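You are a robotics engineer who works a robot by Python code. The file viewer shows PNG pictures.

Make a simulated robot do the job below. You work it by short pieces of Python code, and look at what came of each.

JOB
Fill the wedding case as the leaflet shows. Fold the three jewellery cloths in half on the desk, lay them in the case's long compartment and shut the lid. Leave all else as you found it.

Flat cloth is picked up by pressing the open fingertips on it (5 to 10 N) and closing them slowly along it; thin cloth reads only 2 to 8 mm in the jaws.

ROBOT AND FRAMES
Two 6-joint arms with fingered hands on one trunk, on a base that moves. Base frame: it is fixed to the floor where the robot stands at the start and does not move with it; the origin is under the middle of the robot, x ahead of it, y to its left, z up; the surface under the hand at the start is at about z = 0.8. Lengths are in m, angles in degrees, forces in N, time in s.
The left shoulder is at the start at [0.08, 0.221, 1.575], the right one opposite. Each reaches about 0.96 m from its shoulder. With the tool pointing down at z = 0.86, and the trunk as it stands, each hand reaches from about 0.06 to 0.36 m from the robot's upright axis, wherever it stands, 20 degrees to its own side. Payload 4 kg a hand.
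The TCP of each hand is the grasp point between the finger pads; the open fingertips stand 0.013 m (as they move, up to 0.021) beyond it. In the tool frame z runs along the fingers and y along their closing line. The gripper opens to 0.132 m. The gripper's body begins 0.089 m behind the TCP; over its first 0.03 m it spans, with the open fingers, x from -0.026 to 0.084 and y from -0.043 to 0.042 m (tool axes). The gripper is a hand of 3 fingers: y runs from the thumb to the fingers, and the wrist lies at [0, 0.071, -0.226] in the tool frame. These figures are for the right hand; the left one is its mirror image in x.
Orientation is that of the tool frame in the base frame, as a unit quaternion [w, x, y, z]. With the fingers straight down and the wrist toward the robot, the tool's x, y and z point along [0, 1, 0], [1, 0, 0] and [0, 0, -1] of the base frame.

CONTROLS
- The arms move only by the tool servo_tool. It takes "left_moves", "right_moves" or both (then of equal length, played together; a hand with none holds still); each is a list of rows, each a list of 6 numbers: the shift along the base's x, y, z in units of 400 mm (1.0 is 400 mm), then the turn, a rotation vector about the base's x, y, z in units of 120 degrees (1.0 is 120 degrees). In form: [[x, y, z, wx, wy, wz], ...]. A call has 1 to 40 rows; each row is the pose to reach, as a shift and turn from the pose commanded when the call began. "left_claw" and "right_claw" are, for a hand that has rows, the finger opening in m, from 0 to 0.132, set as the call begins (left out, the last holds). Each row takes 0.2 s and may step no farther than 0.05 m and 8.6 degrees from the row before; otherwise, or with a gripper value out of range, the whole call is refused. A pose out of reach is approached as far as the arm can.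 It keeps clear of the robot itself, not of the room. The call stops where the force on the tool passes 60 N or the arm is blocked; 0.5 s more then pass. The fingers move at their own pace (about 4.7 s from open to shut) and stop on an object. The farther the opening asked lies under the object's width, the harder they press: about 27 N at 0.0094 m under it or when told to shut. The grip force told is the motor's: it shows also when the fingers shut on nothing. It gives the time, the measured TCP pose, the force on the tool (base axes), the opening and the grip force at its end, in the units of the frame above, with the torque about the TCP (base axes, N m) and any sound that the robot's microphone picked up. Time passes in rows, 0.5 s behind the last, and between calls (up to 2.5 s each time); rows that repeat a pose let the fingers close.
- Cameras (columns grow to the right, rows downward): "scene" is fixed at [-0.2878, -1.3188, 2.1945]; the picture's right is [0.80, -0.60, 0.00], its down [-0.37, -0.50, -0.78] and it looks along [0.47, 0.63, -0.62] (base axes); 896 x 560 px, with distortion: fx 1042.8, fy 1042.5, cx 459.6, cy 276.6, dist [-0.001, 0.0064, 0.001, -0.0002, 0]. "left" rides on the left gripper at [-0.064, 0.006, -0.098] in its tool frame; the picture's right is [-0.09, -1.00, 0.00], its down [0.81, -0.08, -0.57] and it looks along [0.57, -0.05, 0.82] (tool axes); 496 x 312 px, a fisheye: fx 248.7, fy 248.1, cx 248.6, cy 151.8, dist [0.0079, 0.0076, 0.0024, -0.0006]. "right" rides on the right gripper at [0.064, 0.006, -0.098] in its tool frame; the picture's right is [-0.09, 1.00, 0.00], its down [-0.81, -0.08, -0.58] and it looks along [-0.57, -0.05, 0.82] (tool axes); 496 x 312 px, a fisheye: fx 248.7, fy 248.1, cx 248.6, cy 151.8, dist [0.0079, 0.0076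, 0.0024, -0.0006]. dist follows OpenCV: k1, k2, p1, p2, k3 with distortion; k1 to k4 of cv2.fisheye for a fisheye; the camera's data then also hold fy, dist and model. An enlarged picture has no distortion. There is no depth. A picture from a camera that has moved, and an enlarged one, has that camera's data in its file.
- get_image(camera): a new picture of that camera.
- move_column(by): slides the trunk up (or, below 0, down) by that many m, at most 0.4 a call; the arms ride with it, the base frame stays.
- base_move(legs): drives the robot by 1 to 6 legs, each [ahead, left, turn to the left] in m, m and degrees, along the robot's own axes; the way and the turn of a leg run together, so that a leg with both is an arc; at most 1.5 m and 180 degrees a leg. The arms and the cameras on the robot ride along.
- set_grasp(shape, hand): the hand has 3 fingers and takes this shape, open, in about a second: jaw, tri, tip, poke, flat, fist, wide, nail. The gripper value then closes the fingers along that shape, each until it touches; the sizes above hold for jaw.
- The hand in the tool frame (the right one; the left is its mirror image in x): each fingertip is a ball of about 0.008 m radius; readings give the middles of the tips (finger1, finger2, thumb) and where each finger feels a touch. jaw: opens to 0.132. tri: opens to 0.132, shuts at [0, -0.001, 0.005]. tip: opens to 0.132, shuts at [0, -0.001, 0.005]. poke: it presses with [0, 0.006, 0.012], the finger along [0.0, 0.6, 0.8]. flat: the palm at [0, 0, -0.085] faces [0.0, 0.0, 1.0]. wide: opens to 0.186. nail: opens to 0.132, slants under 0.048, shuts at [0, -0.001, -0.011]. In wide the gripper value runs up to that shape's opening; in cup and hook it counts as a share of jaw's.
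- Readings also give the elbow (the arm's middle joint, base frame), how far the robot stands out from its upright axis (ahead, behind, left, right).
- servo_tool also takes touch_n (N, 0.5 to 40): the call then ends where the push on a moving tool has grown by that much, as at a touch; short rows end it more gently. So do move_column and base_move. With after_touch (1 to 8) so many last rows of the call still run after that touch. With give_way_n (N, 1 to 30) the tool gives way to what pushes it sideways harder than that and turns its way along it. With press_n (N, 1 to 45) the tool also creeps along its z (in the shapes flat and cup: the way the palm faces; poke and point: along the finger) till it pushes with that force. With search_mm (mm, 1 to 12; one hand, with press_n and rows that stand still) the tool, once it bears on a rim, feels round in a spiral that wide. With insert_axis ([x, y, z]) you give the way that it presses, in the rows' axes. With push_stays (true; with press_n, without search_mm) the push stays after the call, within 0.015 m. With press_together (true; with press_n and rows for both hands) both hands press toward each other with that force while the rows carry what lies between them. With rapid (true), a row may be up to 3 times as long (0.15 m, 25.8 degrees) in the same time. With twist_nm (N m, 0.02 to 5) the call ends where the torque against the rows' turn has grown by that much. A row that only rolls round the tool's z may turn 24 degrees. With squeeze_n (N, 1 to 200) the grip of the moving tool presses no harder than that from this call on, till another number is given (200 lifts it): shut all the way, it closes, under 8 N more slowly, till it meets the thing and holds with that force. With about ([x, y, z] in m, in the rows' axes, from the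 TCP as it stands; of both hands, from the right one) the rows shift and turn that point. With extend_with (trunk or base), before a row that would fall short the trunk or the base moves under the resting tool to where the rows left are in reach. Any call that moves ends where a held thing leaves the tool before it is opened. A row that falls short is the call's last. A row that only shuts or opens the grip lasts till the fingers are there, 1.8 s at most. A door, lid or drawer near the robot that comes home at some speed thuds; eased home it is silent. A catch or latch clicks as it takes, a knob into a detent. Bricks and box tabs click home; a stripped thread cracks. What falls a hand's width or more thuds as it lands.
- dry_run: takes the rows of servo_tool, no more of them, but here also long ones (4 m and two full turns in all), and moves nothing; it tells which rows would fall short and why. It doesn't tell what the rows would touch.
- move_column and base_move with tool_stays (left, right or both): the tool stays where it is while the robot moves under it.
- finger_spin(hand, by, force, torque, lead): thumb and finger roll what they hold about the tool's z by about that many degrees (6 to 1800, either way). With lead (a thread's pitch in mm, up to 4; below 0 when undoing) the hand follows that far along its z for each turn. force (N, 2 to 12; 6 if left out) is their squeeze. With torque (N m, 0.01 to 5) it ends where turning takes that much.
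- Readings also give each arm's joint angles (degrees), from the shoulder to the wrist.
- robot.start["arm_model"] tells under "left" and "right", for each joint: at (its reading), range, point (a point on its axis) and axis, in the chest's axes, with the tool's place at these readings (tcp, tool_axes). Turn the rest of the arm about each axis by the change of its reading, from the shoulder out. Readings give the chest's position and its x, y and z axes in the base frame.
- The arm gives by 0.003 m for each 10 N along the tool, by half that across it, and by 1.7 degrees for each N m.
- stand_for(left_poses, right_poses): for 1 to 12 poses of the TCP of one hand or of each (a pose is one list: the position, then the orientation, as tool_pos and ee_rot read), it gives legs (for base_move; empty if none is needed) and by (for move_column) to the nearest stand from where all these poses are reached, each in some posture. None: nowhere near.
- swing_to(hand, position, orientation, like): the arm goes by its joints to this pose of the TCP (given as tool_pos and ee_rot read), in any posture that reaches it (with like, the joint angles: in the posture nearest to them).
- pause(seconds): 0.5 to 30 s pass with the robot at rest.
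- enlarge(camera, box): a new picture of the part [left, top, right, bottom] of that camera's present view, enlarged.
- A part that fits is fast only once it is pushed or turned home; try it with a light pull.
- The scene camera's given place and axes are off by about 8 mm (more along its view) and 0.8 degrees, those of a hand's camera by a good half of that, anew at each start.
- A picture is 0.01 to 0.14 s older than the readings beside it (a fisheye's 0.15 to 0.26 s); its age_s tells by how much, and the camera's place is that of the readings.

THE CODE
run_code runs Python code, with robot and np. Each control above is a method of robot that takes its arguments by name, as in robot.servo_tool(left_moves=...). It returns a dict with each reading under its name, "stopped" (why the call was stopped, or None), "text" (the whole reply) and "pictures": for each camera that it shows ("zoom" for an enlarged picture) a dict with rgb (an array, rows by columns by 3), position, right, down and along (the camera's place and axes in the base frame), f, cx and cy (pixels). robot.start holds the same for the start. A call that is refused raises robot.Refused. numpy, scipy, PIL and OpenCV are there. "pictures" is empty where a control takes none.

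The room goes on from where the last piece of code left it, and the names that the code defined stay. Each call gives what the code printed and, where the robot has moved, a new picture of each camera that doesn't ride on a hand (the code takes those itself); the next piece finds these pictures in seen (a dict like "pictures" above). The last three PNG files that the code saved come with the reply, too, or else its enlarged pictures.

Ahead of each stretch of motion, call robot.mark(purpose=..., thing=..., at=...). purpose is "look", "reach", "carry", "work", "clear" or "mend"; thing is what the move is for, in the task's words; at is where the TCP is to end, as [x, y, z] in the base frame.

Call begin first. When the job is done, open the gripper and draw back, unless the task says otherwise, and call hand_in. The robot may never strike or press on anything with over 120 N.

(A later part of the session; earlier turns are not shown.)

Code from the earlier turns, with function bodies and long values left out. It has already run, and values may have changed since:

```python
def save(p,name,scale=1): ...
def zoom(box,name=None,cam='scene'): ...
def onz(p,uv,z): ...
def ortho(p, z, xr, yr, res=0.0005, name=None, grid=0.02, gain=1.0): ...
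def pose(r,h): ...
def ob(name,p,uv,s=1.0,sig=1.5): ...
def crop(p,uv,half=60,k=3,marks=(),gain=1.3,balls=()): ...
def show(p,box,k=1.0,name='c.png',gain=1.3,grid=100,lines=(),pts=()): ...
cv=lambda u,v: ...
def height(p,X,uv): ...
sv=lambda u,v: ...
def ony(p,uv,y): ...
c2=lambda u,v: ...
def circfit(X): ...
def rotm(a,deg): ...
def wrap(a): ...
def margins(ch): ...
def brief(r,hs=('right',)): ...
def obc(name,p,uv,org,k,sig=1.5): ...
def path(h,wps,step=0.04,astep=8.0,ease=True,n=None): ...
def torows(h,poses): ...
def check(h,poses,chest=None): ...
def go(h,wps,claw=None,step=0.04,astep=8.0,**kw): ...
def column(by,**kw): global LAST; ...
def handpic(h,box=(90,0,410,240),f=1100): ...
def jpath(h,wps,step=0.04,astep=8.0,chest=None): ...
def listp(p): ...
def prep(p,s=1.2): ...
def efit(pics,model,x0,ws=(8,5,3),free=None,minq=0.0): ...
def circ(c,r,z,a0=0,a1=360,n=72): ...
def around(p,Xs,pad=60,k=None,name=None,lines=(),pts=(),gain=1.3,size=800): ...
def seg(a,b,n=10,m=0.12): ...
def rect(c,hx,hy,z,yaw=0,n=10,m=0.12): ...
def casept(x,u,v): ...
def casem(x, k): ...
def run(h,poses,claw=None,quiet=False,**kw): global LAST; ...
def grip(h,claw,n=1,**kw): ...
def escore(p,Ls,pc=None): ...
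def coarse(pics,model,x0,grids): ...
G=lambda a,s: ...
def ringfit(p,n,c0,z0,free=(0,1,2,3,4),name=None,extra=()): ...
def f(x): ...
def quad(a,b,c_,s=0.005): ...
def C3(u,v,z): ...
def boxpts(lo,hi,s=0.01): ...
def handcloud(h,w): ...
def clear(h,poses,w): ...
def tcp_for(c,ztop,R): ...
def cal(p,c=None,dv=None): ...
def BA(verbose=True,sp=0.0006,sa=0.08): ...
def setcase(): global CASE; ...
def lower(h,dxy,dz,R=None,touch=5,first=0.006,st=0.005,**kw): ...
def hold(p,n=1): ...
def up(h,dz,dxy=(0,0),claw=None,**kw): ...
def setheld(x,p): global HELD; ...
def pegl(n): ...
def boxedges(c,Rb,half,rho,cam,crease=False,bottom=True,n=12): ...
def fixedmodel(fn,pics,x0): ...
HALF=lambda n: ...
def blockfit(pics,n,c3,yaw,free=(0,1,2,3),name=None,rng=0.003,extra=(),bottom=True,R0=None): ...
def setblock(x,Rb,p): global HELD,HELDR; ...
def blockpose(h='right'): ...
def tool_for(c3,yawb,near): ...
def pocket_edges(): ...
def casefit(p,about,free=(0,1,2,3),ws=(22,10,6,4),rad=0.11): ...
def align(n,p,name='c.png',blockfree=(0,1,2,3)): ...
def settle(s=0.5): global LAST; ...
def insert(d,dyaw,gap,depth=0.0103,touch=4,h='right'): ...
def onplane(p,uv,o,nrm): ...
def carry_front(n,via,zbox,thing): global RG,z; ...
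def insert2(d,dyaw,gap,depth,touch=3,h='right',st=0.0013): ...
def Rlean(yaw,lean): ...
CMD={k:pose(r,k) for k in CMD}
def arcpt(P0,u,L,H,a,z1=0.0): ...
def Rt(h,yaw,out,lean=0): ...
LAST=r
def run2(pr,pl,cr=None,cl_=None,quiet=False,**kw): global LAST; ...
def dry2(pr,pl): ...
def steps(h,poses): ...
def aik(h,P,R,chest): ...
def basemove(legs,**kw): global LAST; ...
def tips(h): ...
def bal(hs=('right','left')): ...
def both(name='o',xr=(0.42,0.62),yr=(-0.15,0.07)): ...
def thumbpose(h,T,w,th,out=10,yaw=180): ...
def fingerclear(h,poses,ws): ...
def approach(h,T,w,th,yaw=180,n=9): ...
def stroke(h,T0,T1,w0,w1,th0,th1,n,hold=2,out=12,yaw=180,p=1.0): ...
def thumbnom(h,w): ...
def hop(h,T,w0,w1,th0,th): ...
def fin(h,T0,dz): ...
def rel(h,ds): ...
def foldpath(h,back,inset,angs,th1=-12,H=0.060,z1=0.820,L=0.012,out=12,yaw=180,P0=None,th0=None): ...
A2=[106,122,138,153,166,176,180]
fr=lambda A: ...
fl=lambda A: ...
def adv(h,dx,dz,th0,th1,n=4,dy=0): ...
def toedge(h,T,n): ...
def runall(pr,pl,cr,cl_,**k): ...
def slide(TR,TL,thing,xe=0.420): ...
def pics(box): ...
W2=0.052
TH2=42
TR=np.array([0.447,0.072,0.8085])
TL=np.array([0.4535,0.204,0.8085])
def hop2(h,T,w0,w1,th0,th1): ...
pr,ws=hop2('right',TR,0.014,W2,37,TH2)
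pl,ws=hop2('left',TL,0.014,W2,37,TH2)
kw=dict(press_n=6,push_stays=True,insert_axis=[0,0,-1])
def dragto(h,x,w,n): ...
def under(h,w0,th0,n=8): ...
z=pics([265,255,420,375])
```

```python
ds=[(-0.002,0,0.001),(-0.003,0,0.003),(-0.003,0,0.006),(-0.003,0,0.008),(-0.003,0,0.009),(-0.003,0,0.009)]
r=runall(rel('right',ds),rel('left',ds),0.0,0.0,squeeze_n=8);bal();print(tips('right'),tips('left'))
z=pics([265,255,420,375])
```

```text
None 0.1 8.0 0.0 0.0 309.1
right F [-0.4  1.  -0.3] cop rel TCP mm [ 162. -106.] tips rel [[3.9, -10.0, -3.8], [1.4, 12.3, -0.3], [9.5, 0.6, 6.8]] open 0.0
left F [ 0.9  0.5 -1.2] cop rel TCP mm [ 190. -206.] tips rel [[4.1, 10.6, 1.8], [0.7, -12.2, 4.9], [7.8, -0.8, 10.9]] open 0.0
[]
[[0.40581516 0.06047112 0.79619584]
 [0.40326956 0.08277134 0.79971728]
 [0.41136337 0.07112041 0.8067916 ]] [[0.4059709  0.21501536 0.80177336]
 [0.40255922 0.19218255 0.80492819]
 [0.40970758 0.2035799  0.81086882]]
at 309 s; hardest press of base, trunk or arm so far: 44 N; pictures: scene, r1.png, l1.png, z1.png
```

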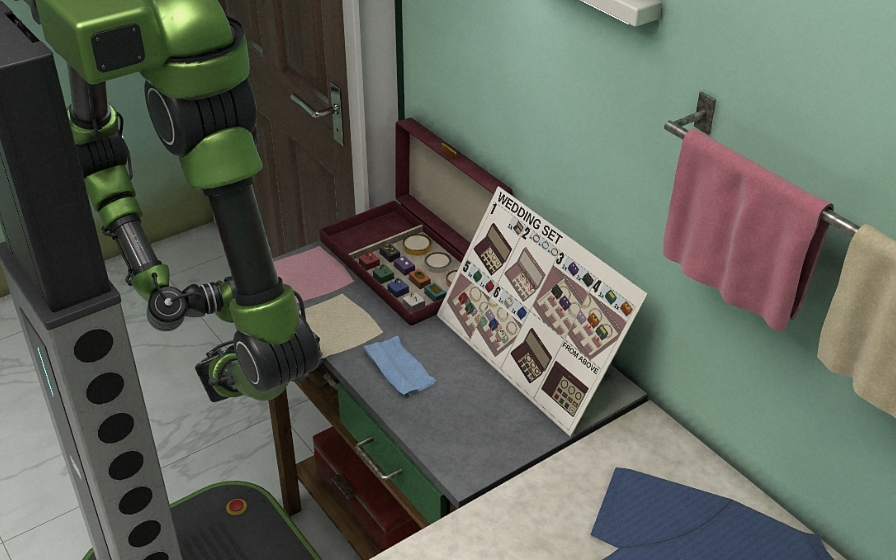

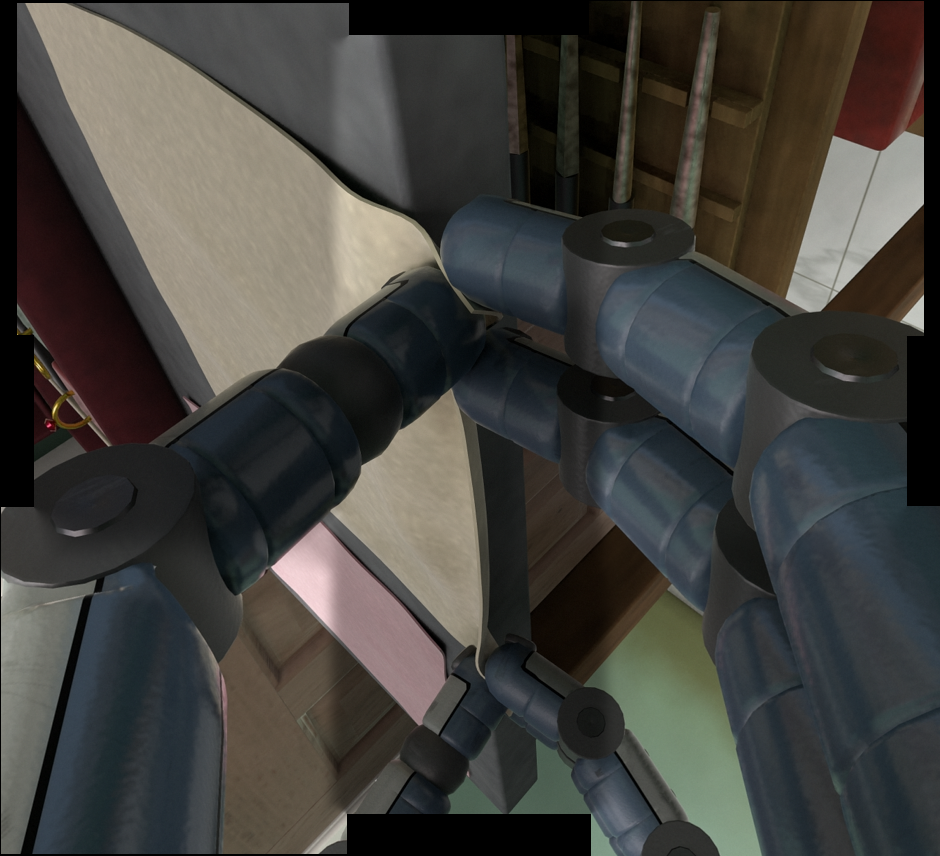

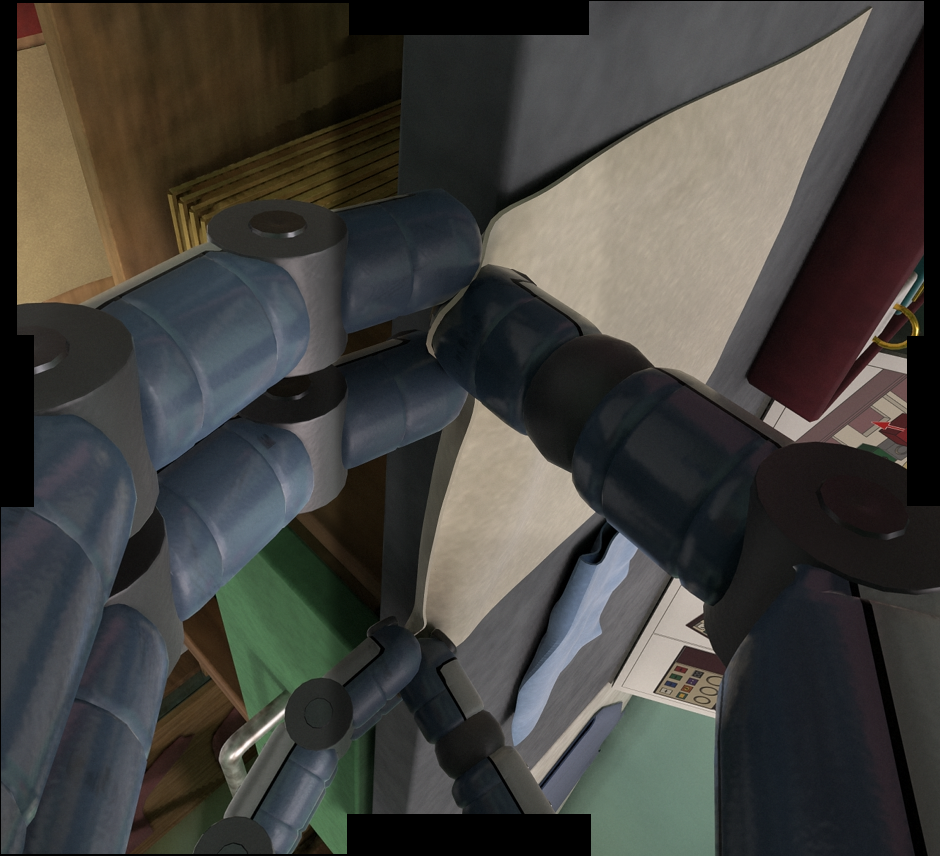

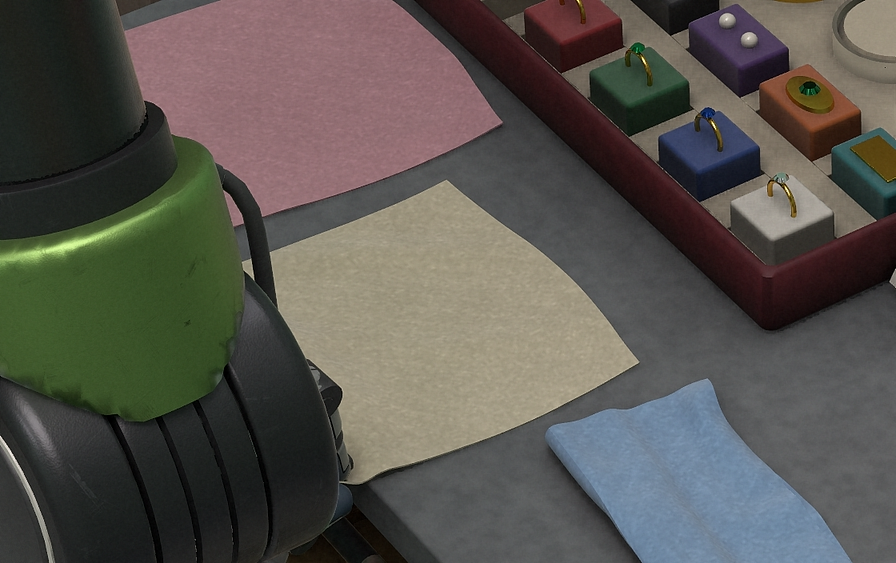

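```python
c=cal(z);BLc=np.array(onz(c,(447,181),0.801)).ravel();BRc=np.array(onz(c,(638,362),0.801)).ravel();print(BLc,BRc)
F0={h:CMD[h][0].copy() for h in CMD};TH00=np.degrees(np.arcsin(CMD['right'][1][0,2]/np.cos(np.radians(12))));print(F0,TH00)
fr=lambda A:foldpath('right',BRc,0.012,A,P0=F0['right'],th0=TH00,L=0.014,z1=0.820,th1=-15);fl=lambda A:foldpath('left',BLc,0.012,A,P0=F0['left'],th0=TH00,L=0.016,z1=0.820,th1=-15)
A1=[8,22,38,55,72,90]
check('right',fr(A1+A2));check('left',fl(A1+A2));print(steps('right',fr(A1+A2)))
robot.mark(purpose='work',thing='beige jewellery cloth',at=[float(v) for v in fr([180])[0][0]])
r=runall(fr(A1),fl(A1),0.0,0.0,squeeze_n=8)
save(robot.get_image(camera='right')['pictures']['right'],'r1.png',2);save(robot.get_image(camera='left')['pictures']['left'],'l1.png',2)
z=zoom([265,255,420,375],'z1.png')
```

```text
[0.55436463 0.21284477 0.801     ] [0.55479116 0.05721891 0.801     ]
{'left': array([0.4019, 0.2044, 0.8067]), 'right': array([0.4019, 0.0705, 0.8038])} 46.28388847105564
rows 13 min margin 14.2 at 12 [ -17.   -3.    0.   89.    2.  -58. -158.] end [ -17.   -3.    0.   89.    2.  -58. -158.] max dq 25.0
rows 13 min margin 15.6 at 12 [ -18.   -3.    0.   88.    1.  -58. -156.] end [ -18.   -3.    0.   88.    1.  -58. -156.] max dq 24.0
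(np.float64(0.0221), np.float64(6.13))
None 8.1 7.5 0.0 0.0 311.3
at 311 s; hardest press of base, trunk or arm so far: 44 N; pictures: scene, r1.png, l1.png, z1.png
```

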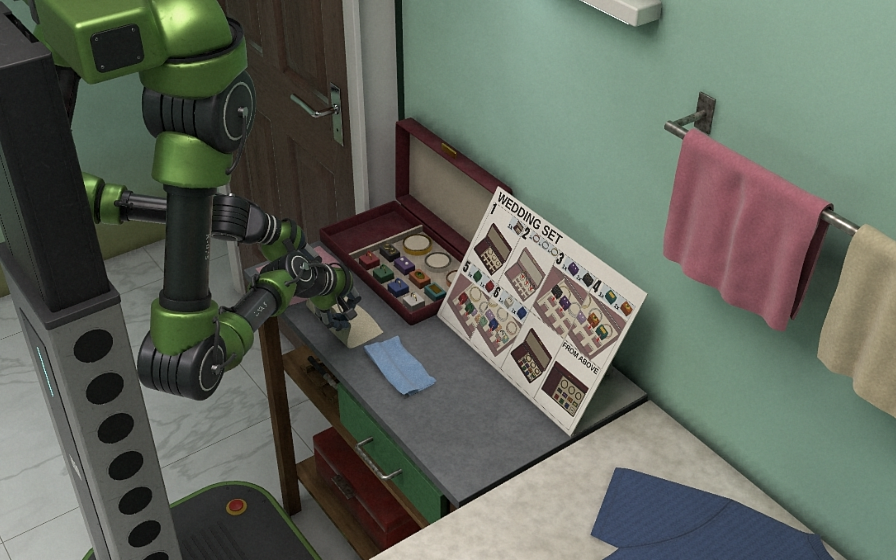

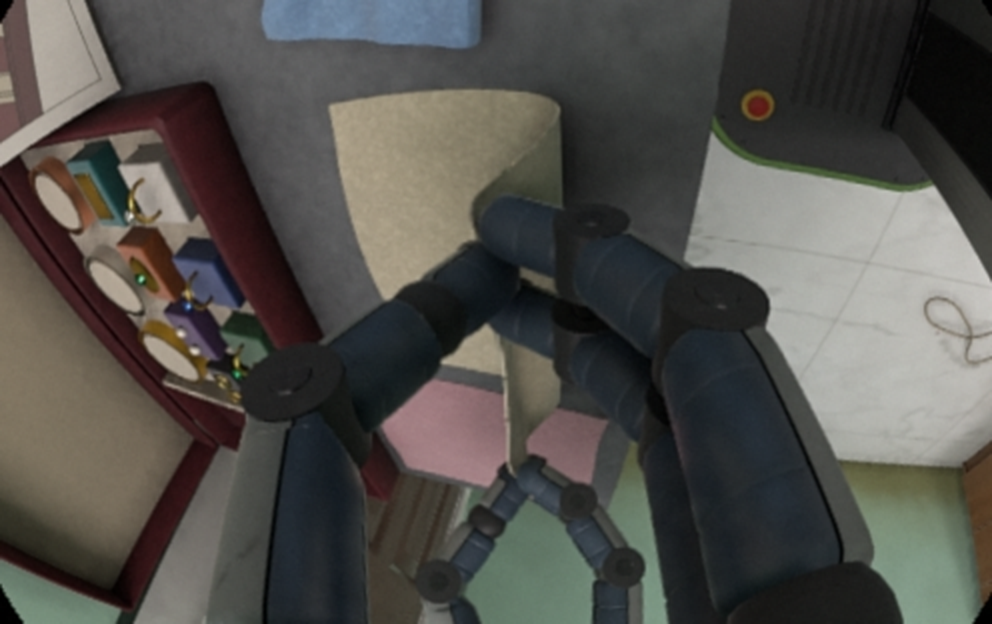

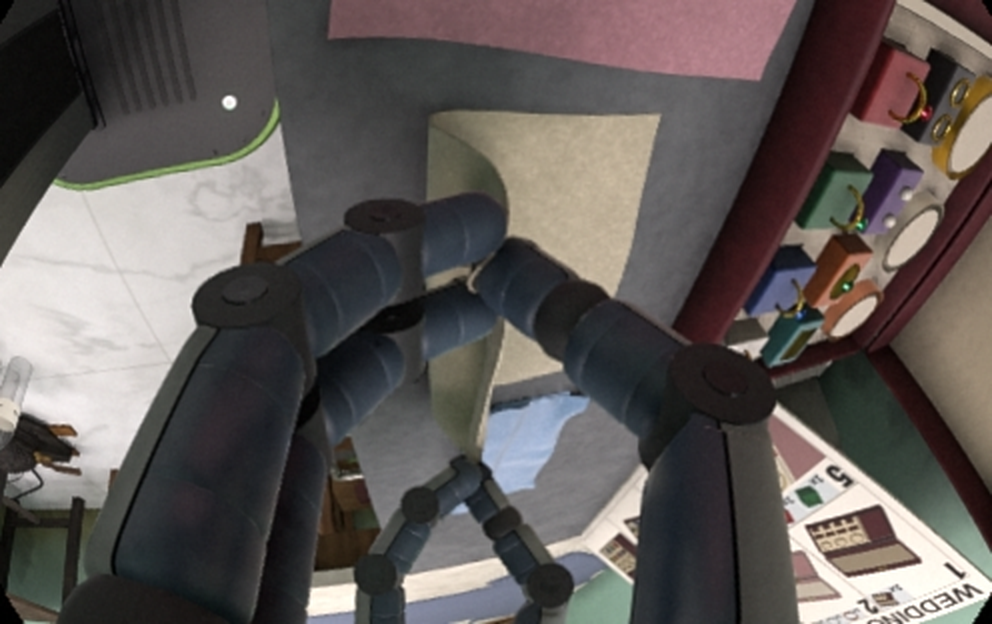

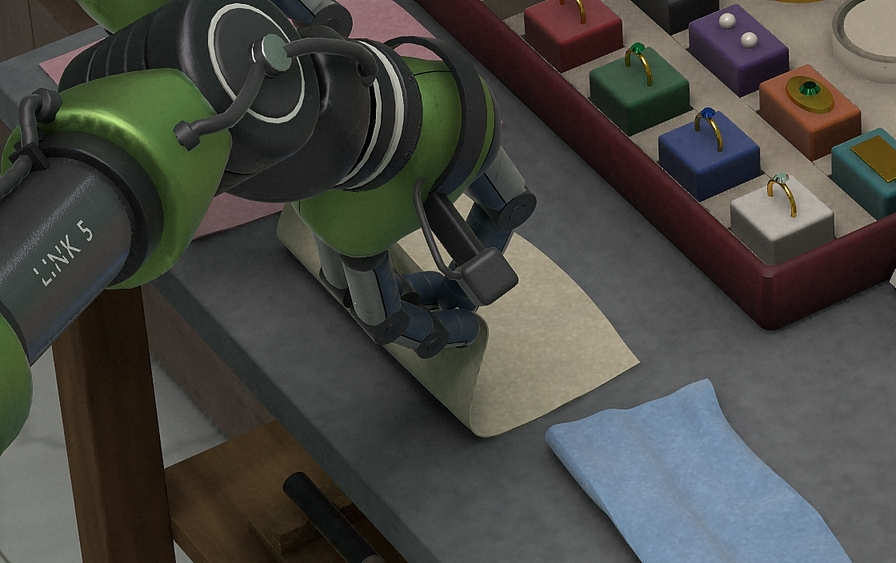

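```python
r=runall(fr(A2),fl(A2),None,None)
robot.mark(purpose='clear',thing='beige jewellery cloth',at=[0.52,0.065,0.885])
def release():
    ds=[(0,0,-0.001),(0,0,-0.001),(0,0,0.0),(0,0,0.002),(0,0,0.007)]
    pr=rel('right',ds);pl=rel('left',ds)
    Pr,Pl=CMD['right'][0],CMD['left'][0]
    for dx,dy,dz,th in ((-0.001,0.001,0.018,-13),(-0.005,0.002,0.034,-8),(-0.012,0.003,0.05,-1),(-0.018,0.004,0.060,4),(-0.02,0.004,0.064,6)):
        pr.append((Pr+[dx,-dy,dz],Rt('right',180,12,th)));pl.append((Pl+[dx,dy,dz],Rt('left',180,12,th)))
    return runall(pr,pl,0.036,0.036)
r=release();settle()
both(xr=(0.42,0.62),yr=(0.02,0.26))
z=zoom([265,255,420,375],'z1.png')
```

```text
None 7.8 7.6 0.0 0.0 313.3
None 0.1 0.2 0.0359 0.0361 316.3
at 317 s; hardest press of base, trunk or arm so far: 44 N; pictures: scene, o1.png, o2.png, z1.png
```

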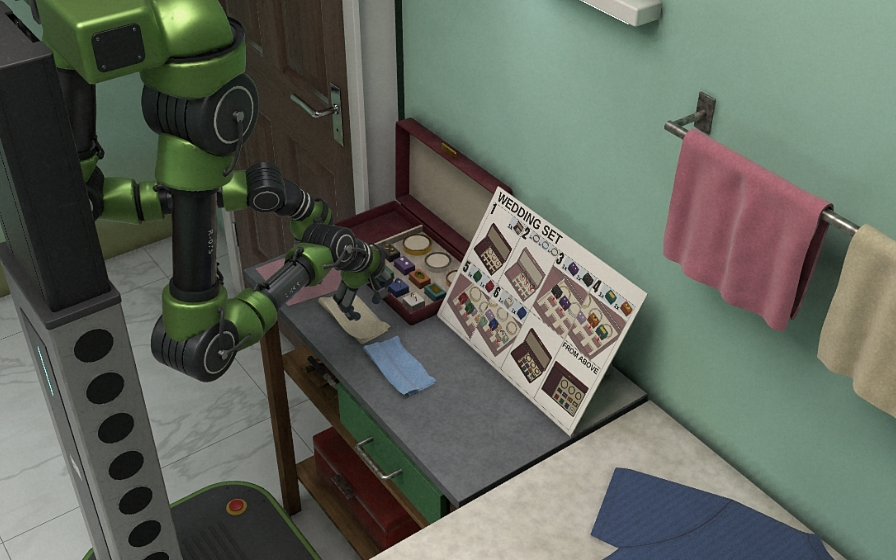

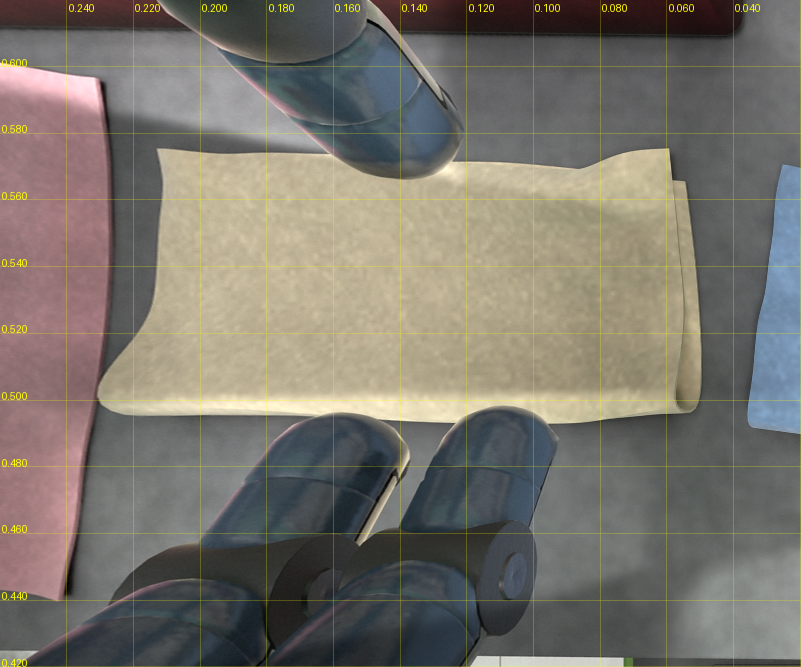

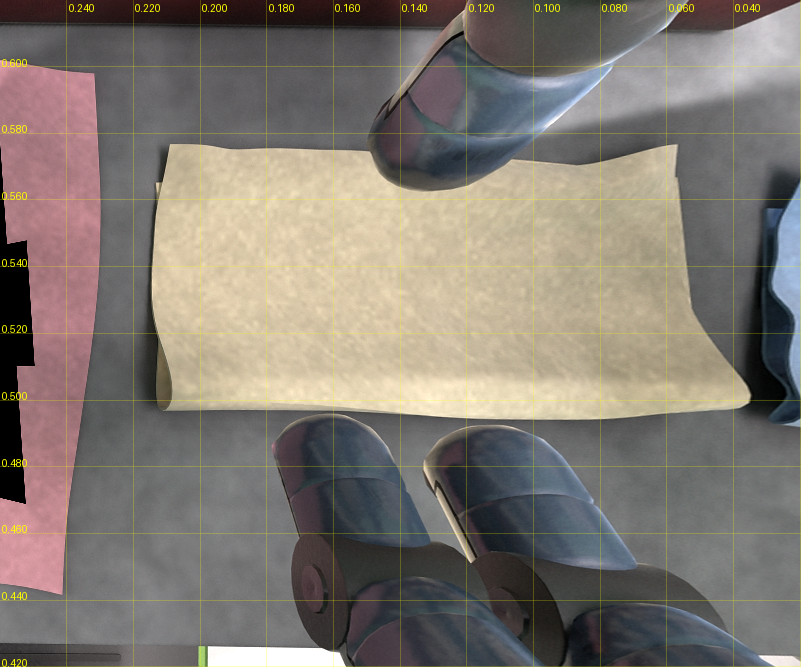

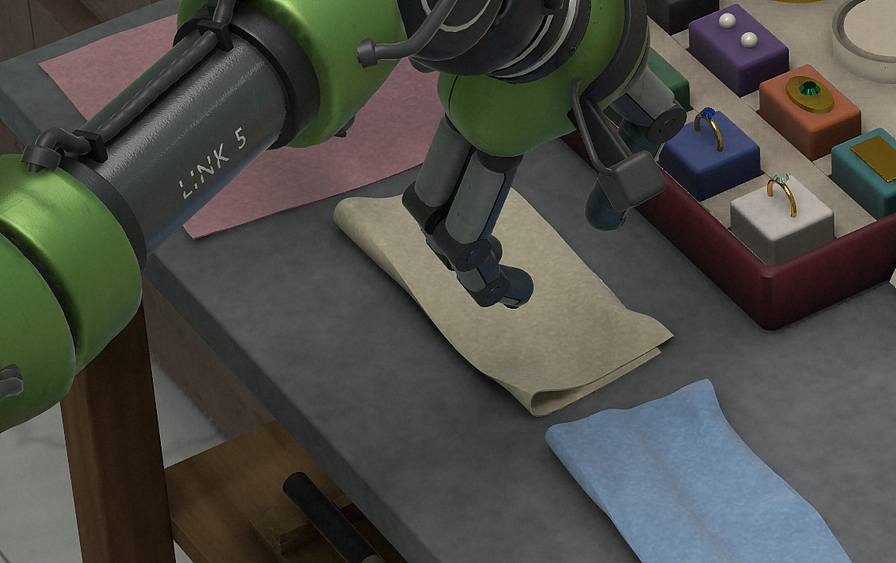

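```python
robot.mark(purpose='reach',thing='pink jewellery cloth',at=[0.432,0.257,0.783])
r=basemove([[-0.002,0.178,0.0]])
WS=0.070;THS=36
TR=np.array([0.468,0.2565,0.8085]);TL=np.array([0.473,0.386,0.8085])
pr=toedge('right',TR,9);pl=toedge('left',TL,9)
print(steps('right',pr),steps('left',pl),fingerclear('right',pr,np.clip(0.036+0.005*np.arange(9),0,WS)),fingerclear('left',pl,np.clip(0.036+0.005*np.arange(9),0,WS)));check('right',pr);check('left',pl)
d=dry2(pr,pl)
if 'every row' in d['text'] and min(fingerclear('right',pr,WS)+fingerclear('left',pl,WS))>3:
    r=run2(pr,pl,WS,WS,quiet=True);print(r['stopped']);settle()
    BIAS={h:(np.array(LAST[h+'_contact_force']),np.array(LAST[h+'_torque'])) for h in CMD}
    both(xr=(0.39,0.62),yr=(0.20,0.44));print(tips('right'),tips('left'))
```

```text
t 318.9 stopped None chest [0.1133, 0.3217, 1.4928] base [0.1098, 0.321, -0.5]
right [0.5183 0.2463 0.8834] yaw 180.0 z [ 0.102  0.204 -0.974] F [0.5, -0.3, -0.3] T [0.07, 0.07, 0.03] open 0.0359 grip 0.1
  tips [[0.012, 0.0261, 0.005], [-0.0125, 0.0258, 0.0066], [-0.0003, -0.0277, 0.0051]] q [-23.4, -19.6, 0.0, 110.7, -11.4, -44.9, -148.3]
left [0.5172 0.3862 0.884 ] yaw 179.8 z [ 0.095 -0.21  -0.973] F [-0.5, -0.5, -0.4] T [0.05, -0.1, 0.05] open 0.0361 grip 0.0
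  tips [[-0.0121, 0.0262, 0.005], [0.0121, 0.026, 0.0053], [0.0004, -0.0274, 0.0038]] q [-24.9, -19.2, 0.0, 110.6, -12.5, -45.7, -146.3]
hardest press of base, trunk or arm so far: 44 N
(np.float64(0.0216), np.float64(4.39)) (np.float64(0.0218), np.float64(4.43)) [np.float64(61.7), np.float64(55.9), np.float64(47.4), np.float64(36.7), np.float64(24.8), np.float64(15.1), np.float64(14.8), np.float64(15.6), np.float64(13.3)] [np.float64(62.3), np.float64(56.5), np.float64(48.0), np.float64(37.2), np.float64(24.7), np.float64(12.3), np.float64(9.8), np.float64(10.6), np.float64(8.3)]
rows 9 min margin 28.2 at 0 [ -25.  -22.    0.  111.  -16.  -42. -144.] end [-65. -29.   0.  87. -97. -54. -50.] max dq 19.0
rows 9 min margin 29.1 at 0 [ -26.  -21.    0.  111.  -16.  -42. -143.] end [-62. -29.   0.  87. -98. -52. -50.] max dq 18.0
every row is in reach
left fingertips at the last pose, as now bent (base frame): [[0.416, 0.396, 0.777], [0.413, 0.373, 0.781], [0.456, 0.385, 0.811]]
right fingertips at the last pose, as now bent (base frame): [[0.411, 0.244, 0.777], [0.409, 0.268, 0.78], [0.452, 0.256, 0.811]]
None
[[0.39763253 0.24434566 0.76691254]
 [0.39529444 0.26817983 0.76990846]
 [0.46496243 0.25595334 0.82153814]] [[0.4017959  0.39640611 0.76708458]
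 [0.39880689 0.37325834 0.77059695]
 [0.46986384 0.38456157 0.82203368]]
at 322 s; hardest press of base, trunk or arm so far: 44 N; pictures: scene, o1.png, o2.png
```

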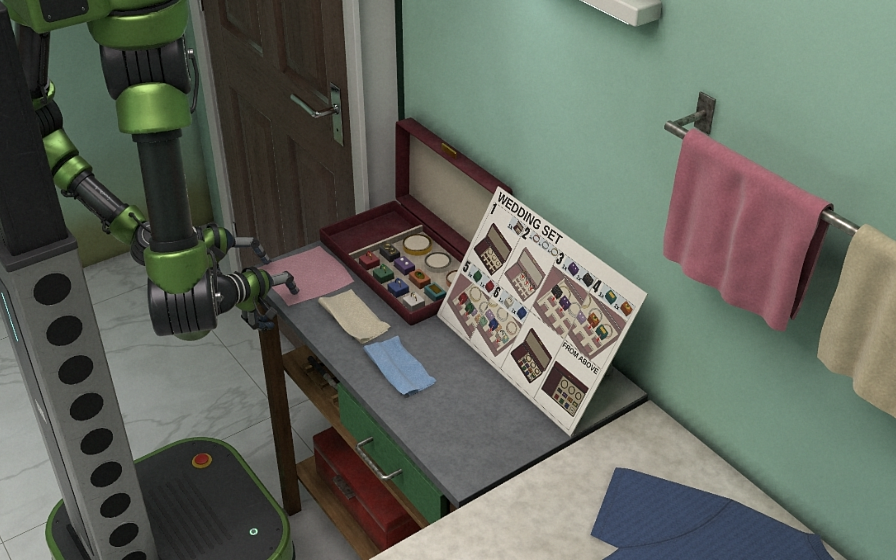

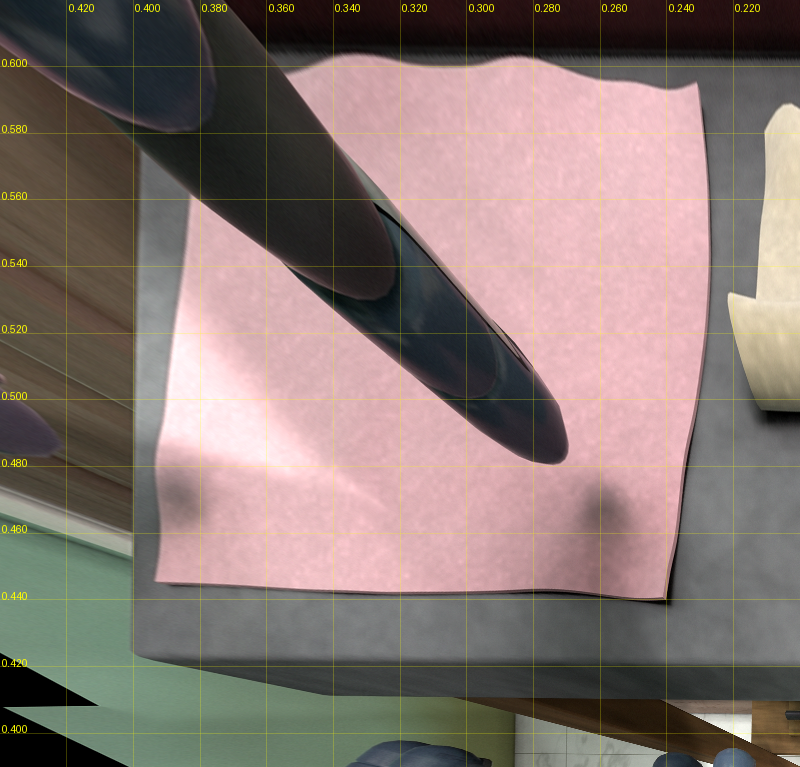

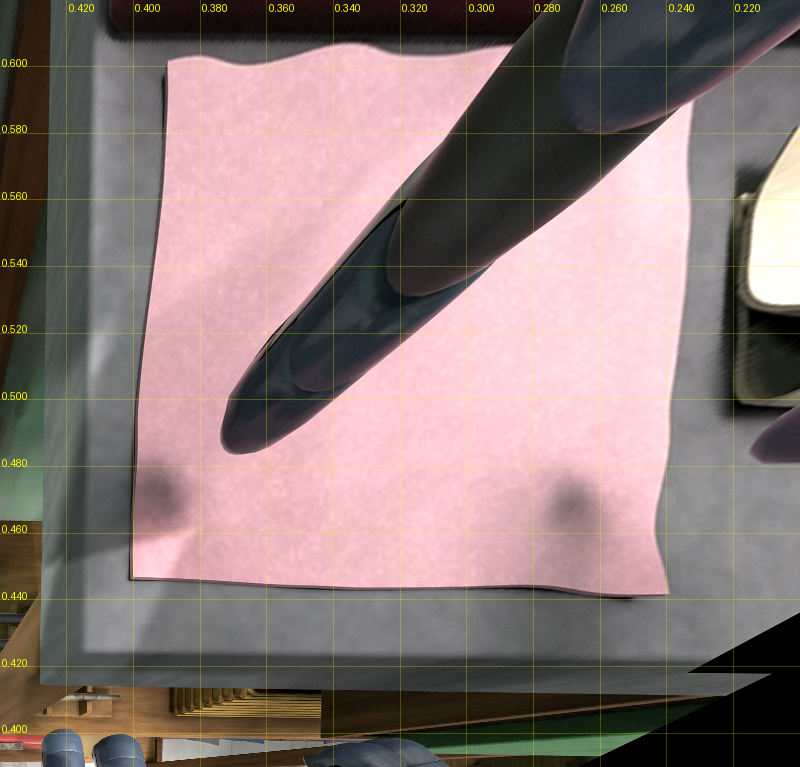

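```python
TR=np.array([0.4685,0.254,0.8085]);TL=np.array([0.473,0.387,0.8085])
dn=lambda h,T:[thumbpose(h,np.array(T)+[0,0,d],WS,THS,12) for d in (0.006,0.002,0)]
r=run2(dn('right',TR),dn('left',TL),quiet=True)
kw=dict(press_n=6,push_stays=True,insert_axis=[0,0,-1])
r=runall([CMD['right']]*3,[CMD['left']]*3,None,None,**kw);bal()
robot.mark(purpose='work',thing='pink jewellery cloth',at=[0.405,0.254,0.8])
r=runall(dragto('right',0.4265,WS,7),dragto('left',0.4275,WS,7),None,None,**kw);bal();print(tips('right'),tips('left'))
z=pics([225,215,380,335])
```

```text
None 0.0 0.0 0.0711 0.0706 324.2
right F [-2.   0.   5.5] cop rel TCP mm [43.  0.] tips rel [[-29.9, -10.7, -48.0], [-32.2, 13.2, -45.0], [38.8, 0.8, 8.2]] open 0.0711
left F [-1.3  0.1  5.6] cop rel TCP mm [32.  2.] tips rel [[-29.9, 10.4, -46.5], [-32.9, -12.8, -42.8], [37.5, -0.4, 8.9]] open 0.0706
['right_touch: [-, -, [0.0007, -0.0407, 0.0111]]']
None 0.0 0.1 0.0706 0.0718 326.4
right F [5.  0.3 9. ] cop rel TCP mm [40.  3.] tips rel [[-29.8, -10.6, -48.0], [-32.2, 13.2, -45.0], [38.7, 0.8, 8.4]] open 0.0706
left F [7.  0.1 8.9] cop rel TCP mm [44. -3.] tips rel [[-29.8, 10.2, -48.1], [-32.8, -12.9, -44.3], [40.4, -0.5, 8.7]] open 0.0718
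['left_touch: [-, -, [-0.001, -0.0419, 0.0106]]', 'right_touch: [-, -, [0.0019, -0.0405, 0.0102]]']
[[0.36125724 0.24338024 0.75196052]
 [0.35887878 0.2671994  0.75504278]
 [0.42982825 0.25480081 0.80841411]] [[0.36251116 0.39680171 0.75194973]
 [0.35953048 0.37369055 0.75570205]
 [0.43265653 0.38610523 0.80873134]]
at 326 s; hardest press of base, trunk or arm so far: 44 N; pictures: scene, r1.png, l1.png, z1.png
```

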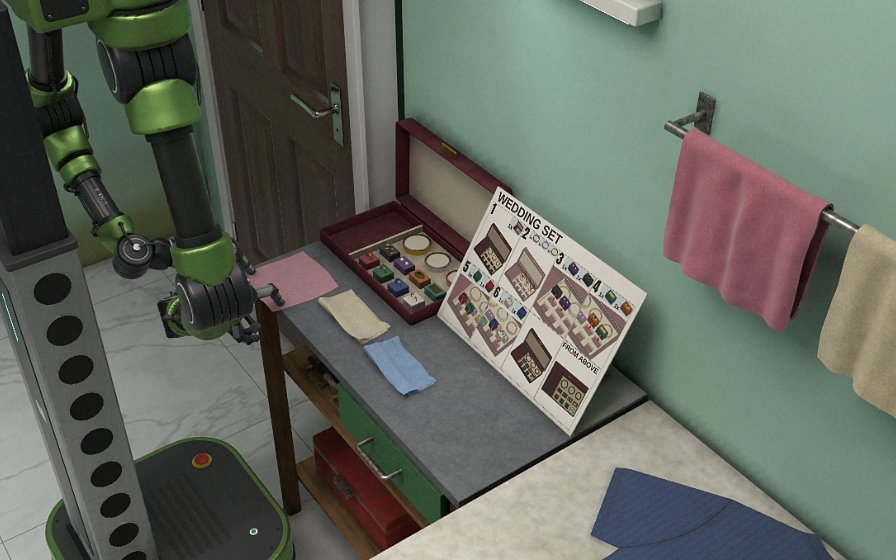

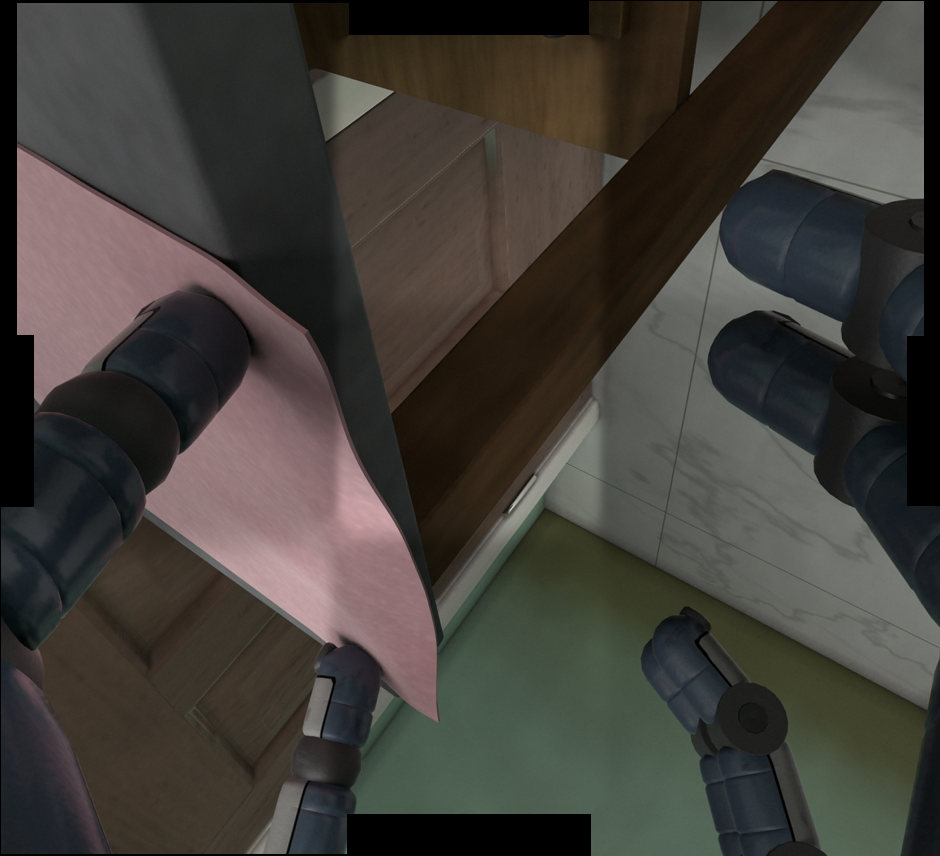

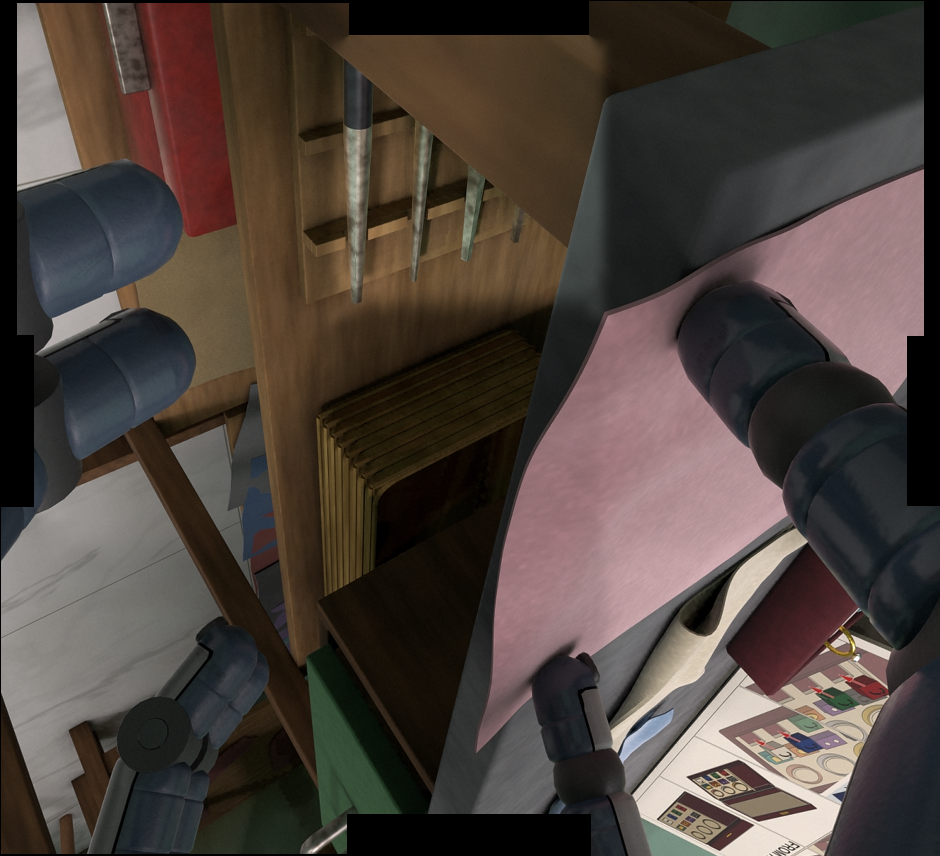

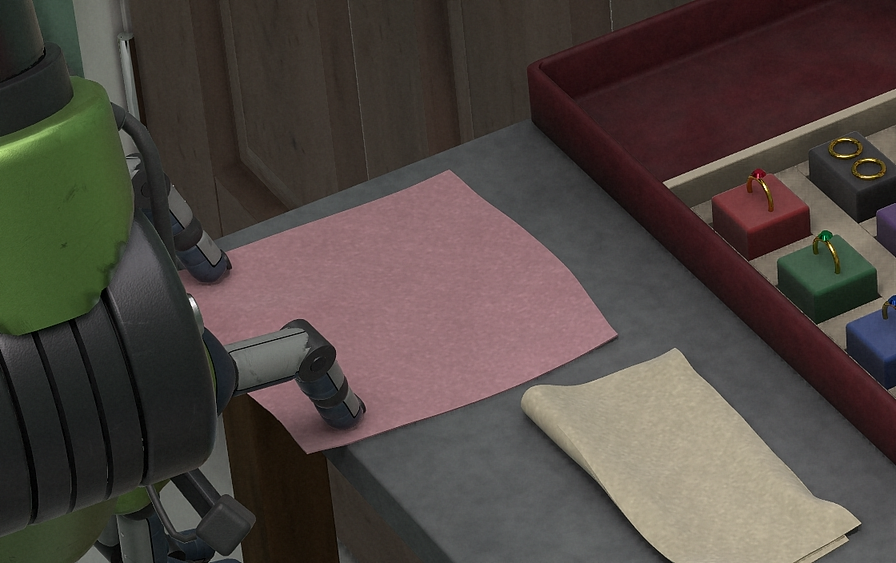

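```python
r=runall(under('right',WS,THS,11),under('left',WS,THS,11),0.012,0.012,**dict(kw,press_n=4));bal();print(tips('right'),tips('left'))
z=pics([225,215,380,335])
```

```text
right [0.4287 0.2548 0.8071] [np.float64(49.2), np.float64(44.6), np.float64(39.7), np.float64(34.9), np.float64(30.1), np.float64(25.5), np.float64(21.0), np.float64(16.6), np.float64(12.4), np.float64(8.2), np.float64(4.2), np.float64(1.5), np.float64(1.5), np.float64(4.5), np.float64(7.5), np.float64(8.5)]
left [0.43  0.386 0.807] [np.float64(48.0), np.float64(43.4), np.float64(38.4), np.float64(33.6), np.float64(28.9), np.float64(24.3), np.float64(19.8), np.float64(15.4), np.float64(11.1), np.float64(7.0), np.float64(2.9), np.float64(0.3), np.float64(0.3), np.float64(3.3), np.float64(6.3), np.float64(7.3)]
None 4.9 0.1 0.0133 0.012 330.2
right F [-0.4  1.   3.8] cop rel TCP mm [31. -1.] tips rel [[0.3, -11.3, -11.8], [-3.4, 12.3, -8.7], [13.6, 0.6, 5.8]] open 0.0133
left F [-1.5  0.4  7. ] cop rel TCP mm [ 44. -11.] tips rel [[-2.7, 10.1, -15.9], [-5.9, -12.6, -12.2], [17.0, -0.8, 7.7]] open 0.012
['right_touch: [-, -, [0.0057, -0.0176, 0.0137]]']
[[0.40410814 0.24172511 0.78816818]
 [0.40039732 0.26532544 0.79134849]
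 [0.41736111 0.2536107  0.80575004]] [[0.40188168 0.39730084 0.7840932 ]
 [0.39871808 0.37461498 0.7878286 ]
 [0.42156344 0.3863792  0.80769396]]
at 331 s; hardest press of base, trunk or arm so far: 44 N; pictures: scene, r1.png, l1.png, z1.png
```

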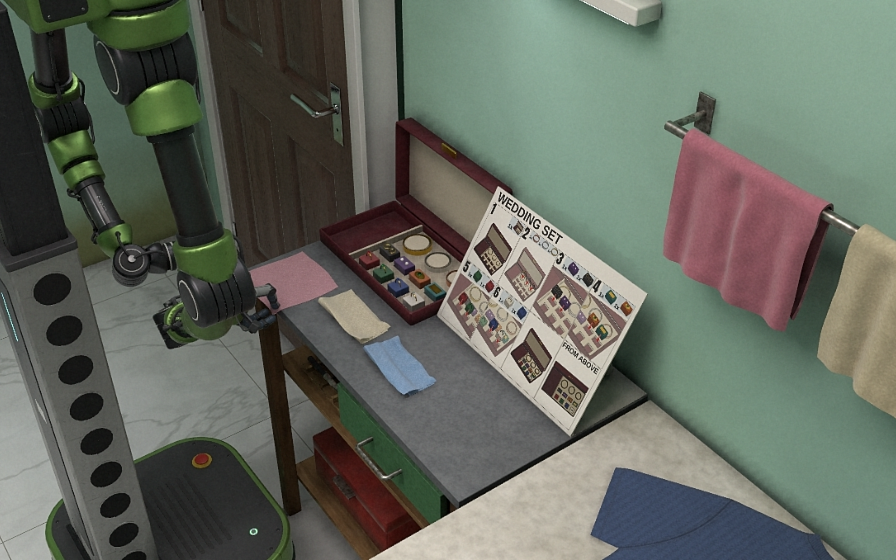

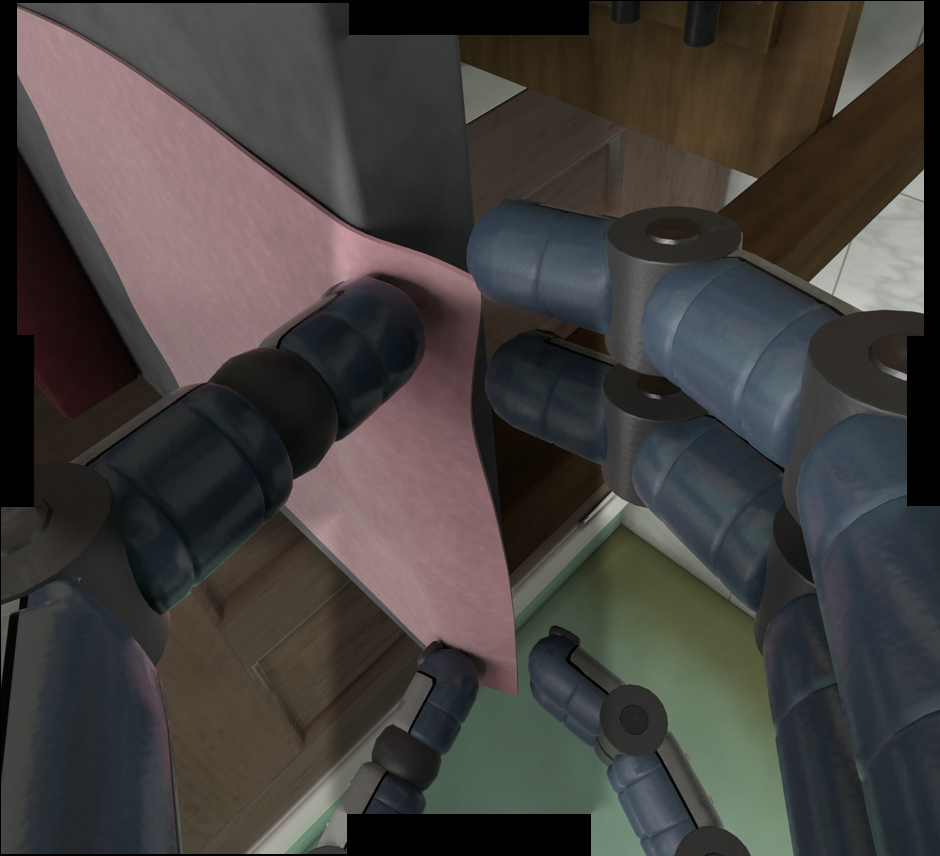

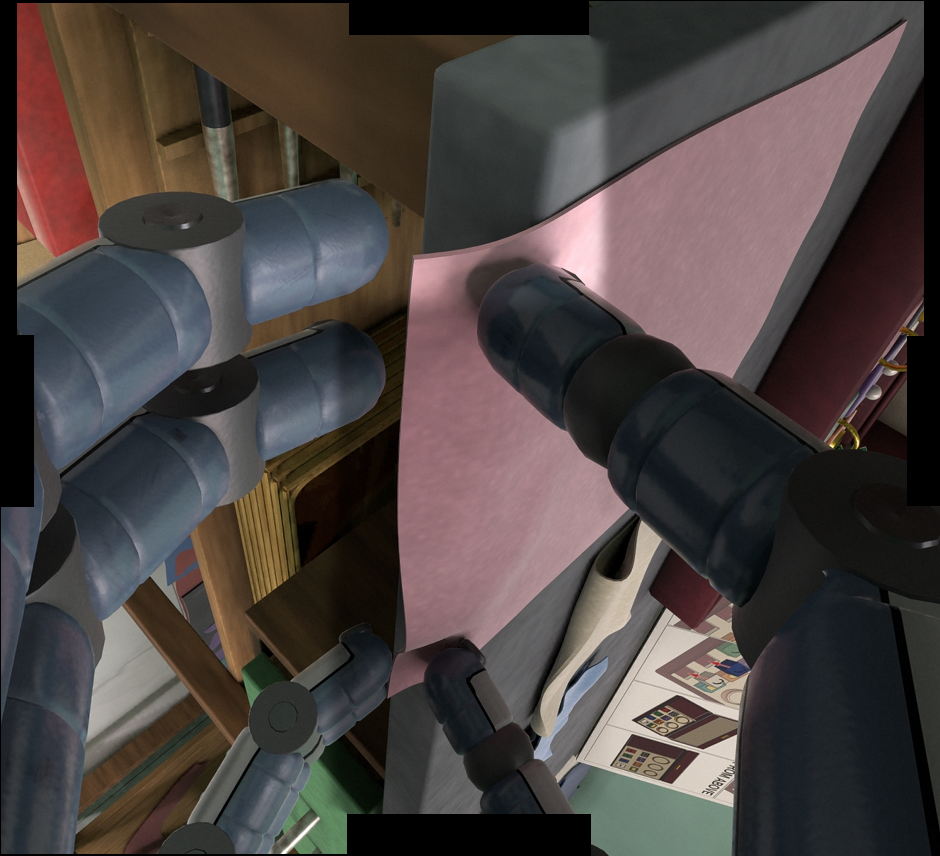

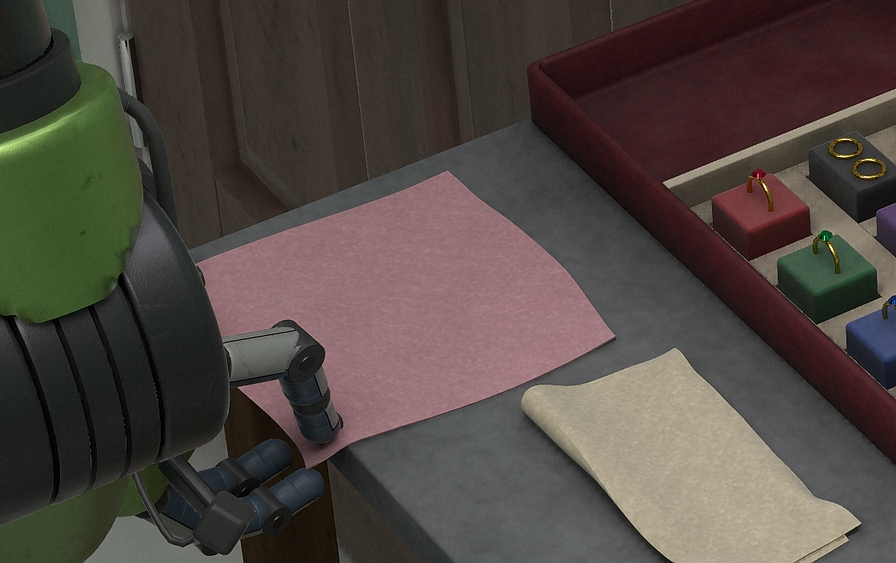

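```python
dr=[(0,0,0.003),(0,0,0.006),(-0.001,0,0.008),(-0.002,0,0.010),(-0.002,0,0.011),(-0.002,0,0.011)]
dl=[(-0.001,0,0.002),(-0.002,0,0.004),(-0.002,0,0.007),(-0.002,0,0.009),(-0.002,0,0.010),(-0.002,0,0.010)]
r=runall(rel('right',dr),rel('left',dl),0.0,0.0,squeeze_n=8);bal();print(tips('right'),tips('left'))
z=pics([225,215,380,335])
```

```text
None 3.7 8.5 0.0016 0.0 333.2
right F [-0.4 -0.4 -0.6] cop rel TCP mm [223. 143.] tips rel [[3.0, -11.2, -2.0], [0.6, 12.3, 1.0], [10.3, 0.4, 11.4]] open 0.0016
left F [-0.2  0.4 -1.3] cop rel TCP mm [ 402. -165.] tips rel [[4.8, 11.4, 1.9], [1.6, -12.5, 5.8], [8.8, -0.4, 11.1]] open 0.0
[]
[[0.40511679 0.24150133 0.79801703]
 [0.40273616 0.26502385 0.80096898]
 [0.41239774 0.2531484  0.81138952]] [[0.40758212 0.39951915 0.80188603]
 [0.40439845 0.3756321  0.80578   ]
 [0.41163379 0.38774871 0.81110237]]
at 334 s; hardest press of base, trunk or arm so far: 44 N; pictures: scene, r1.png, l1.png, z1.png
```

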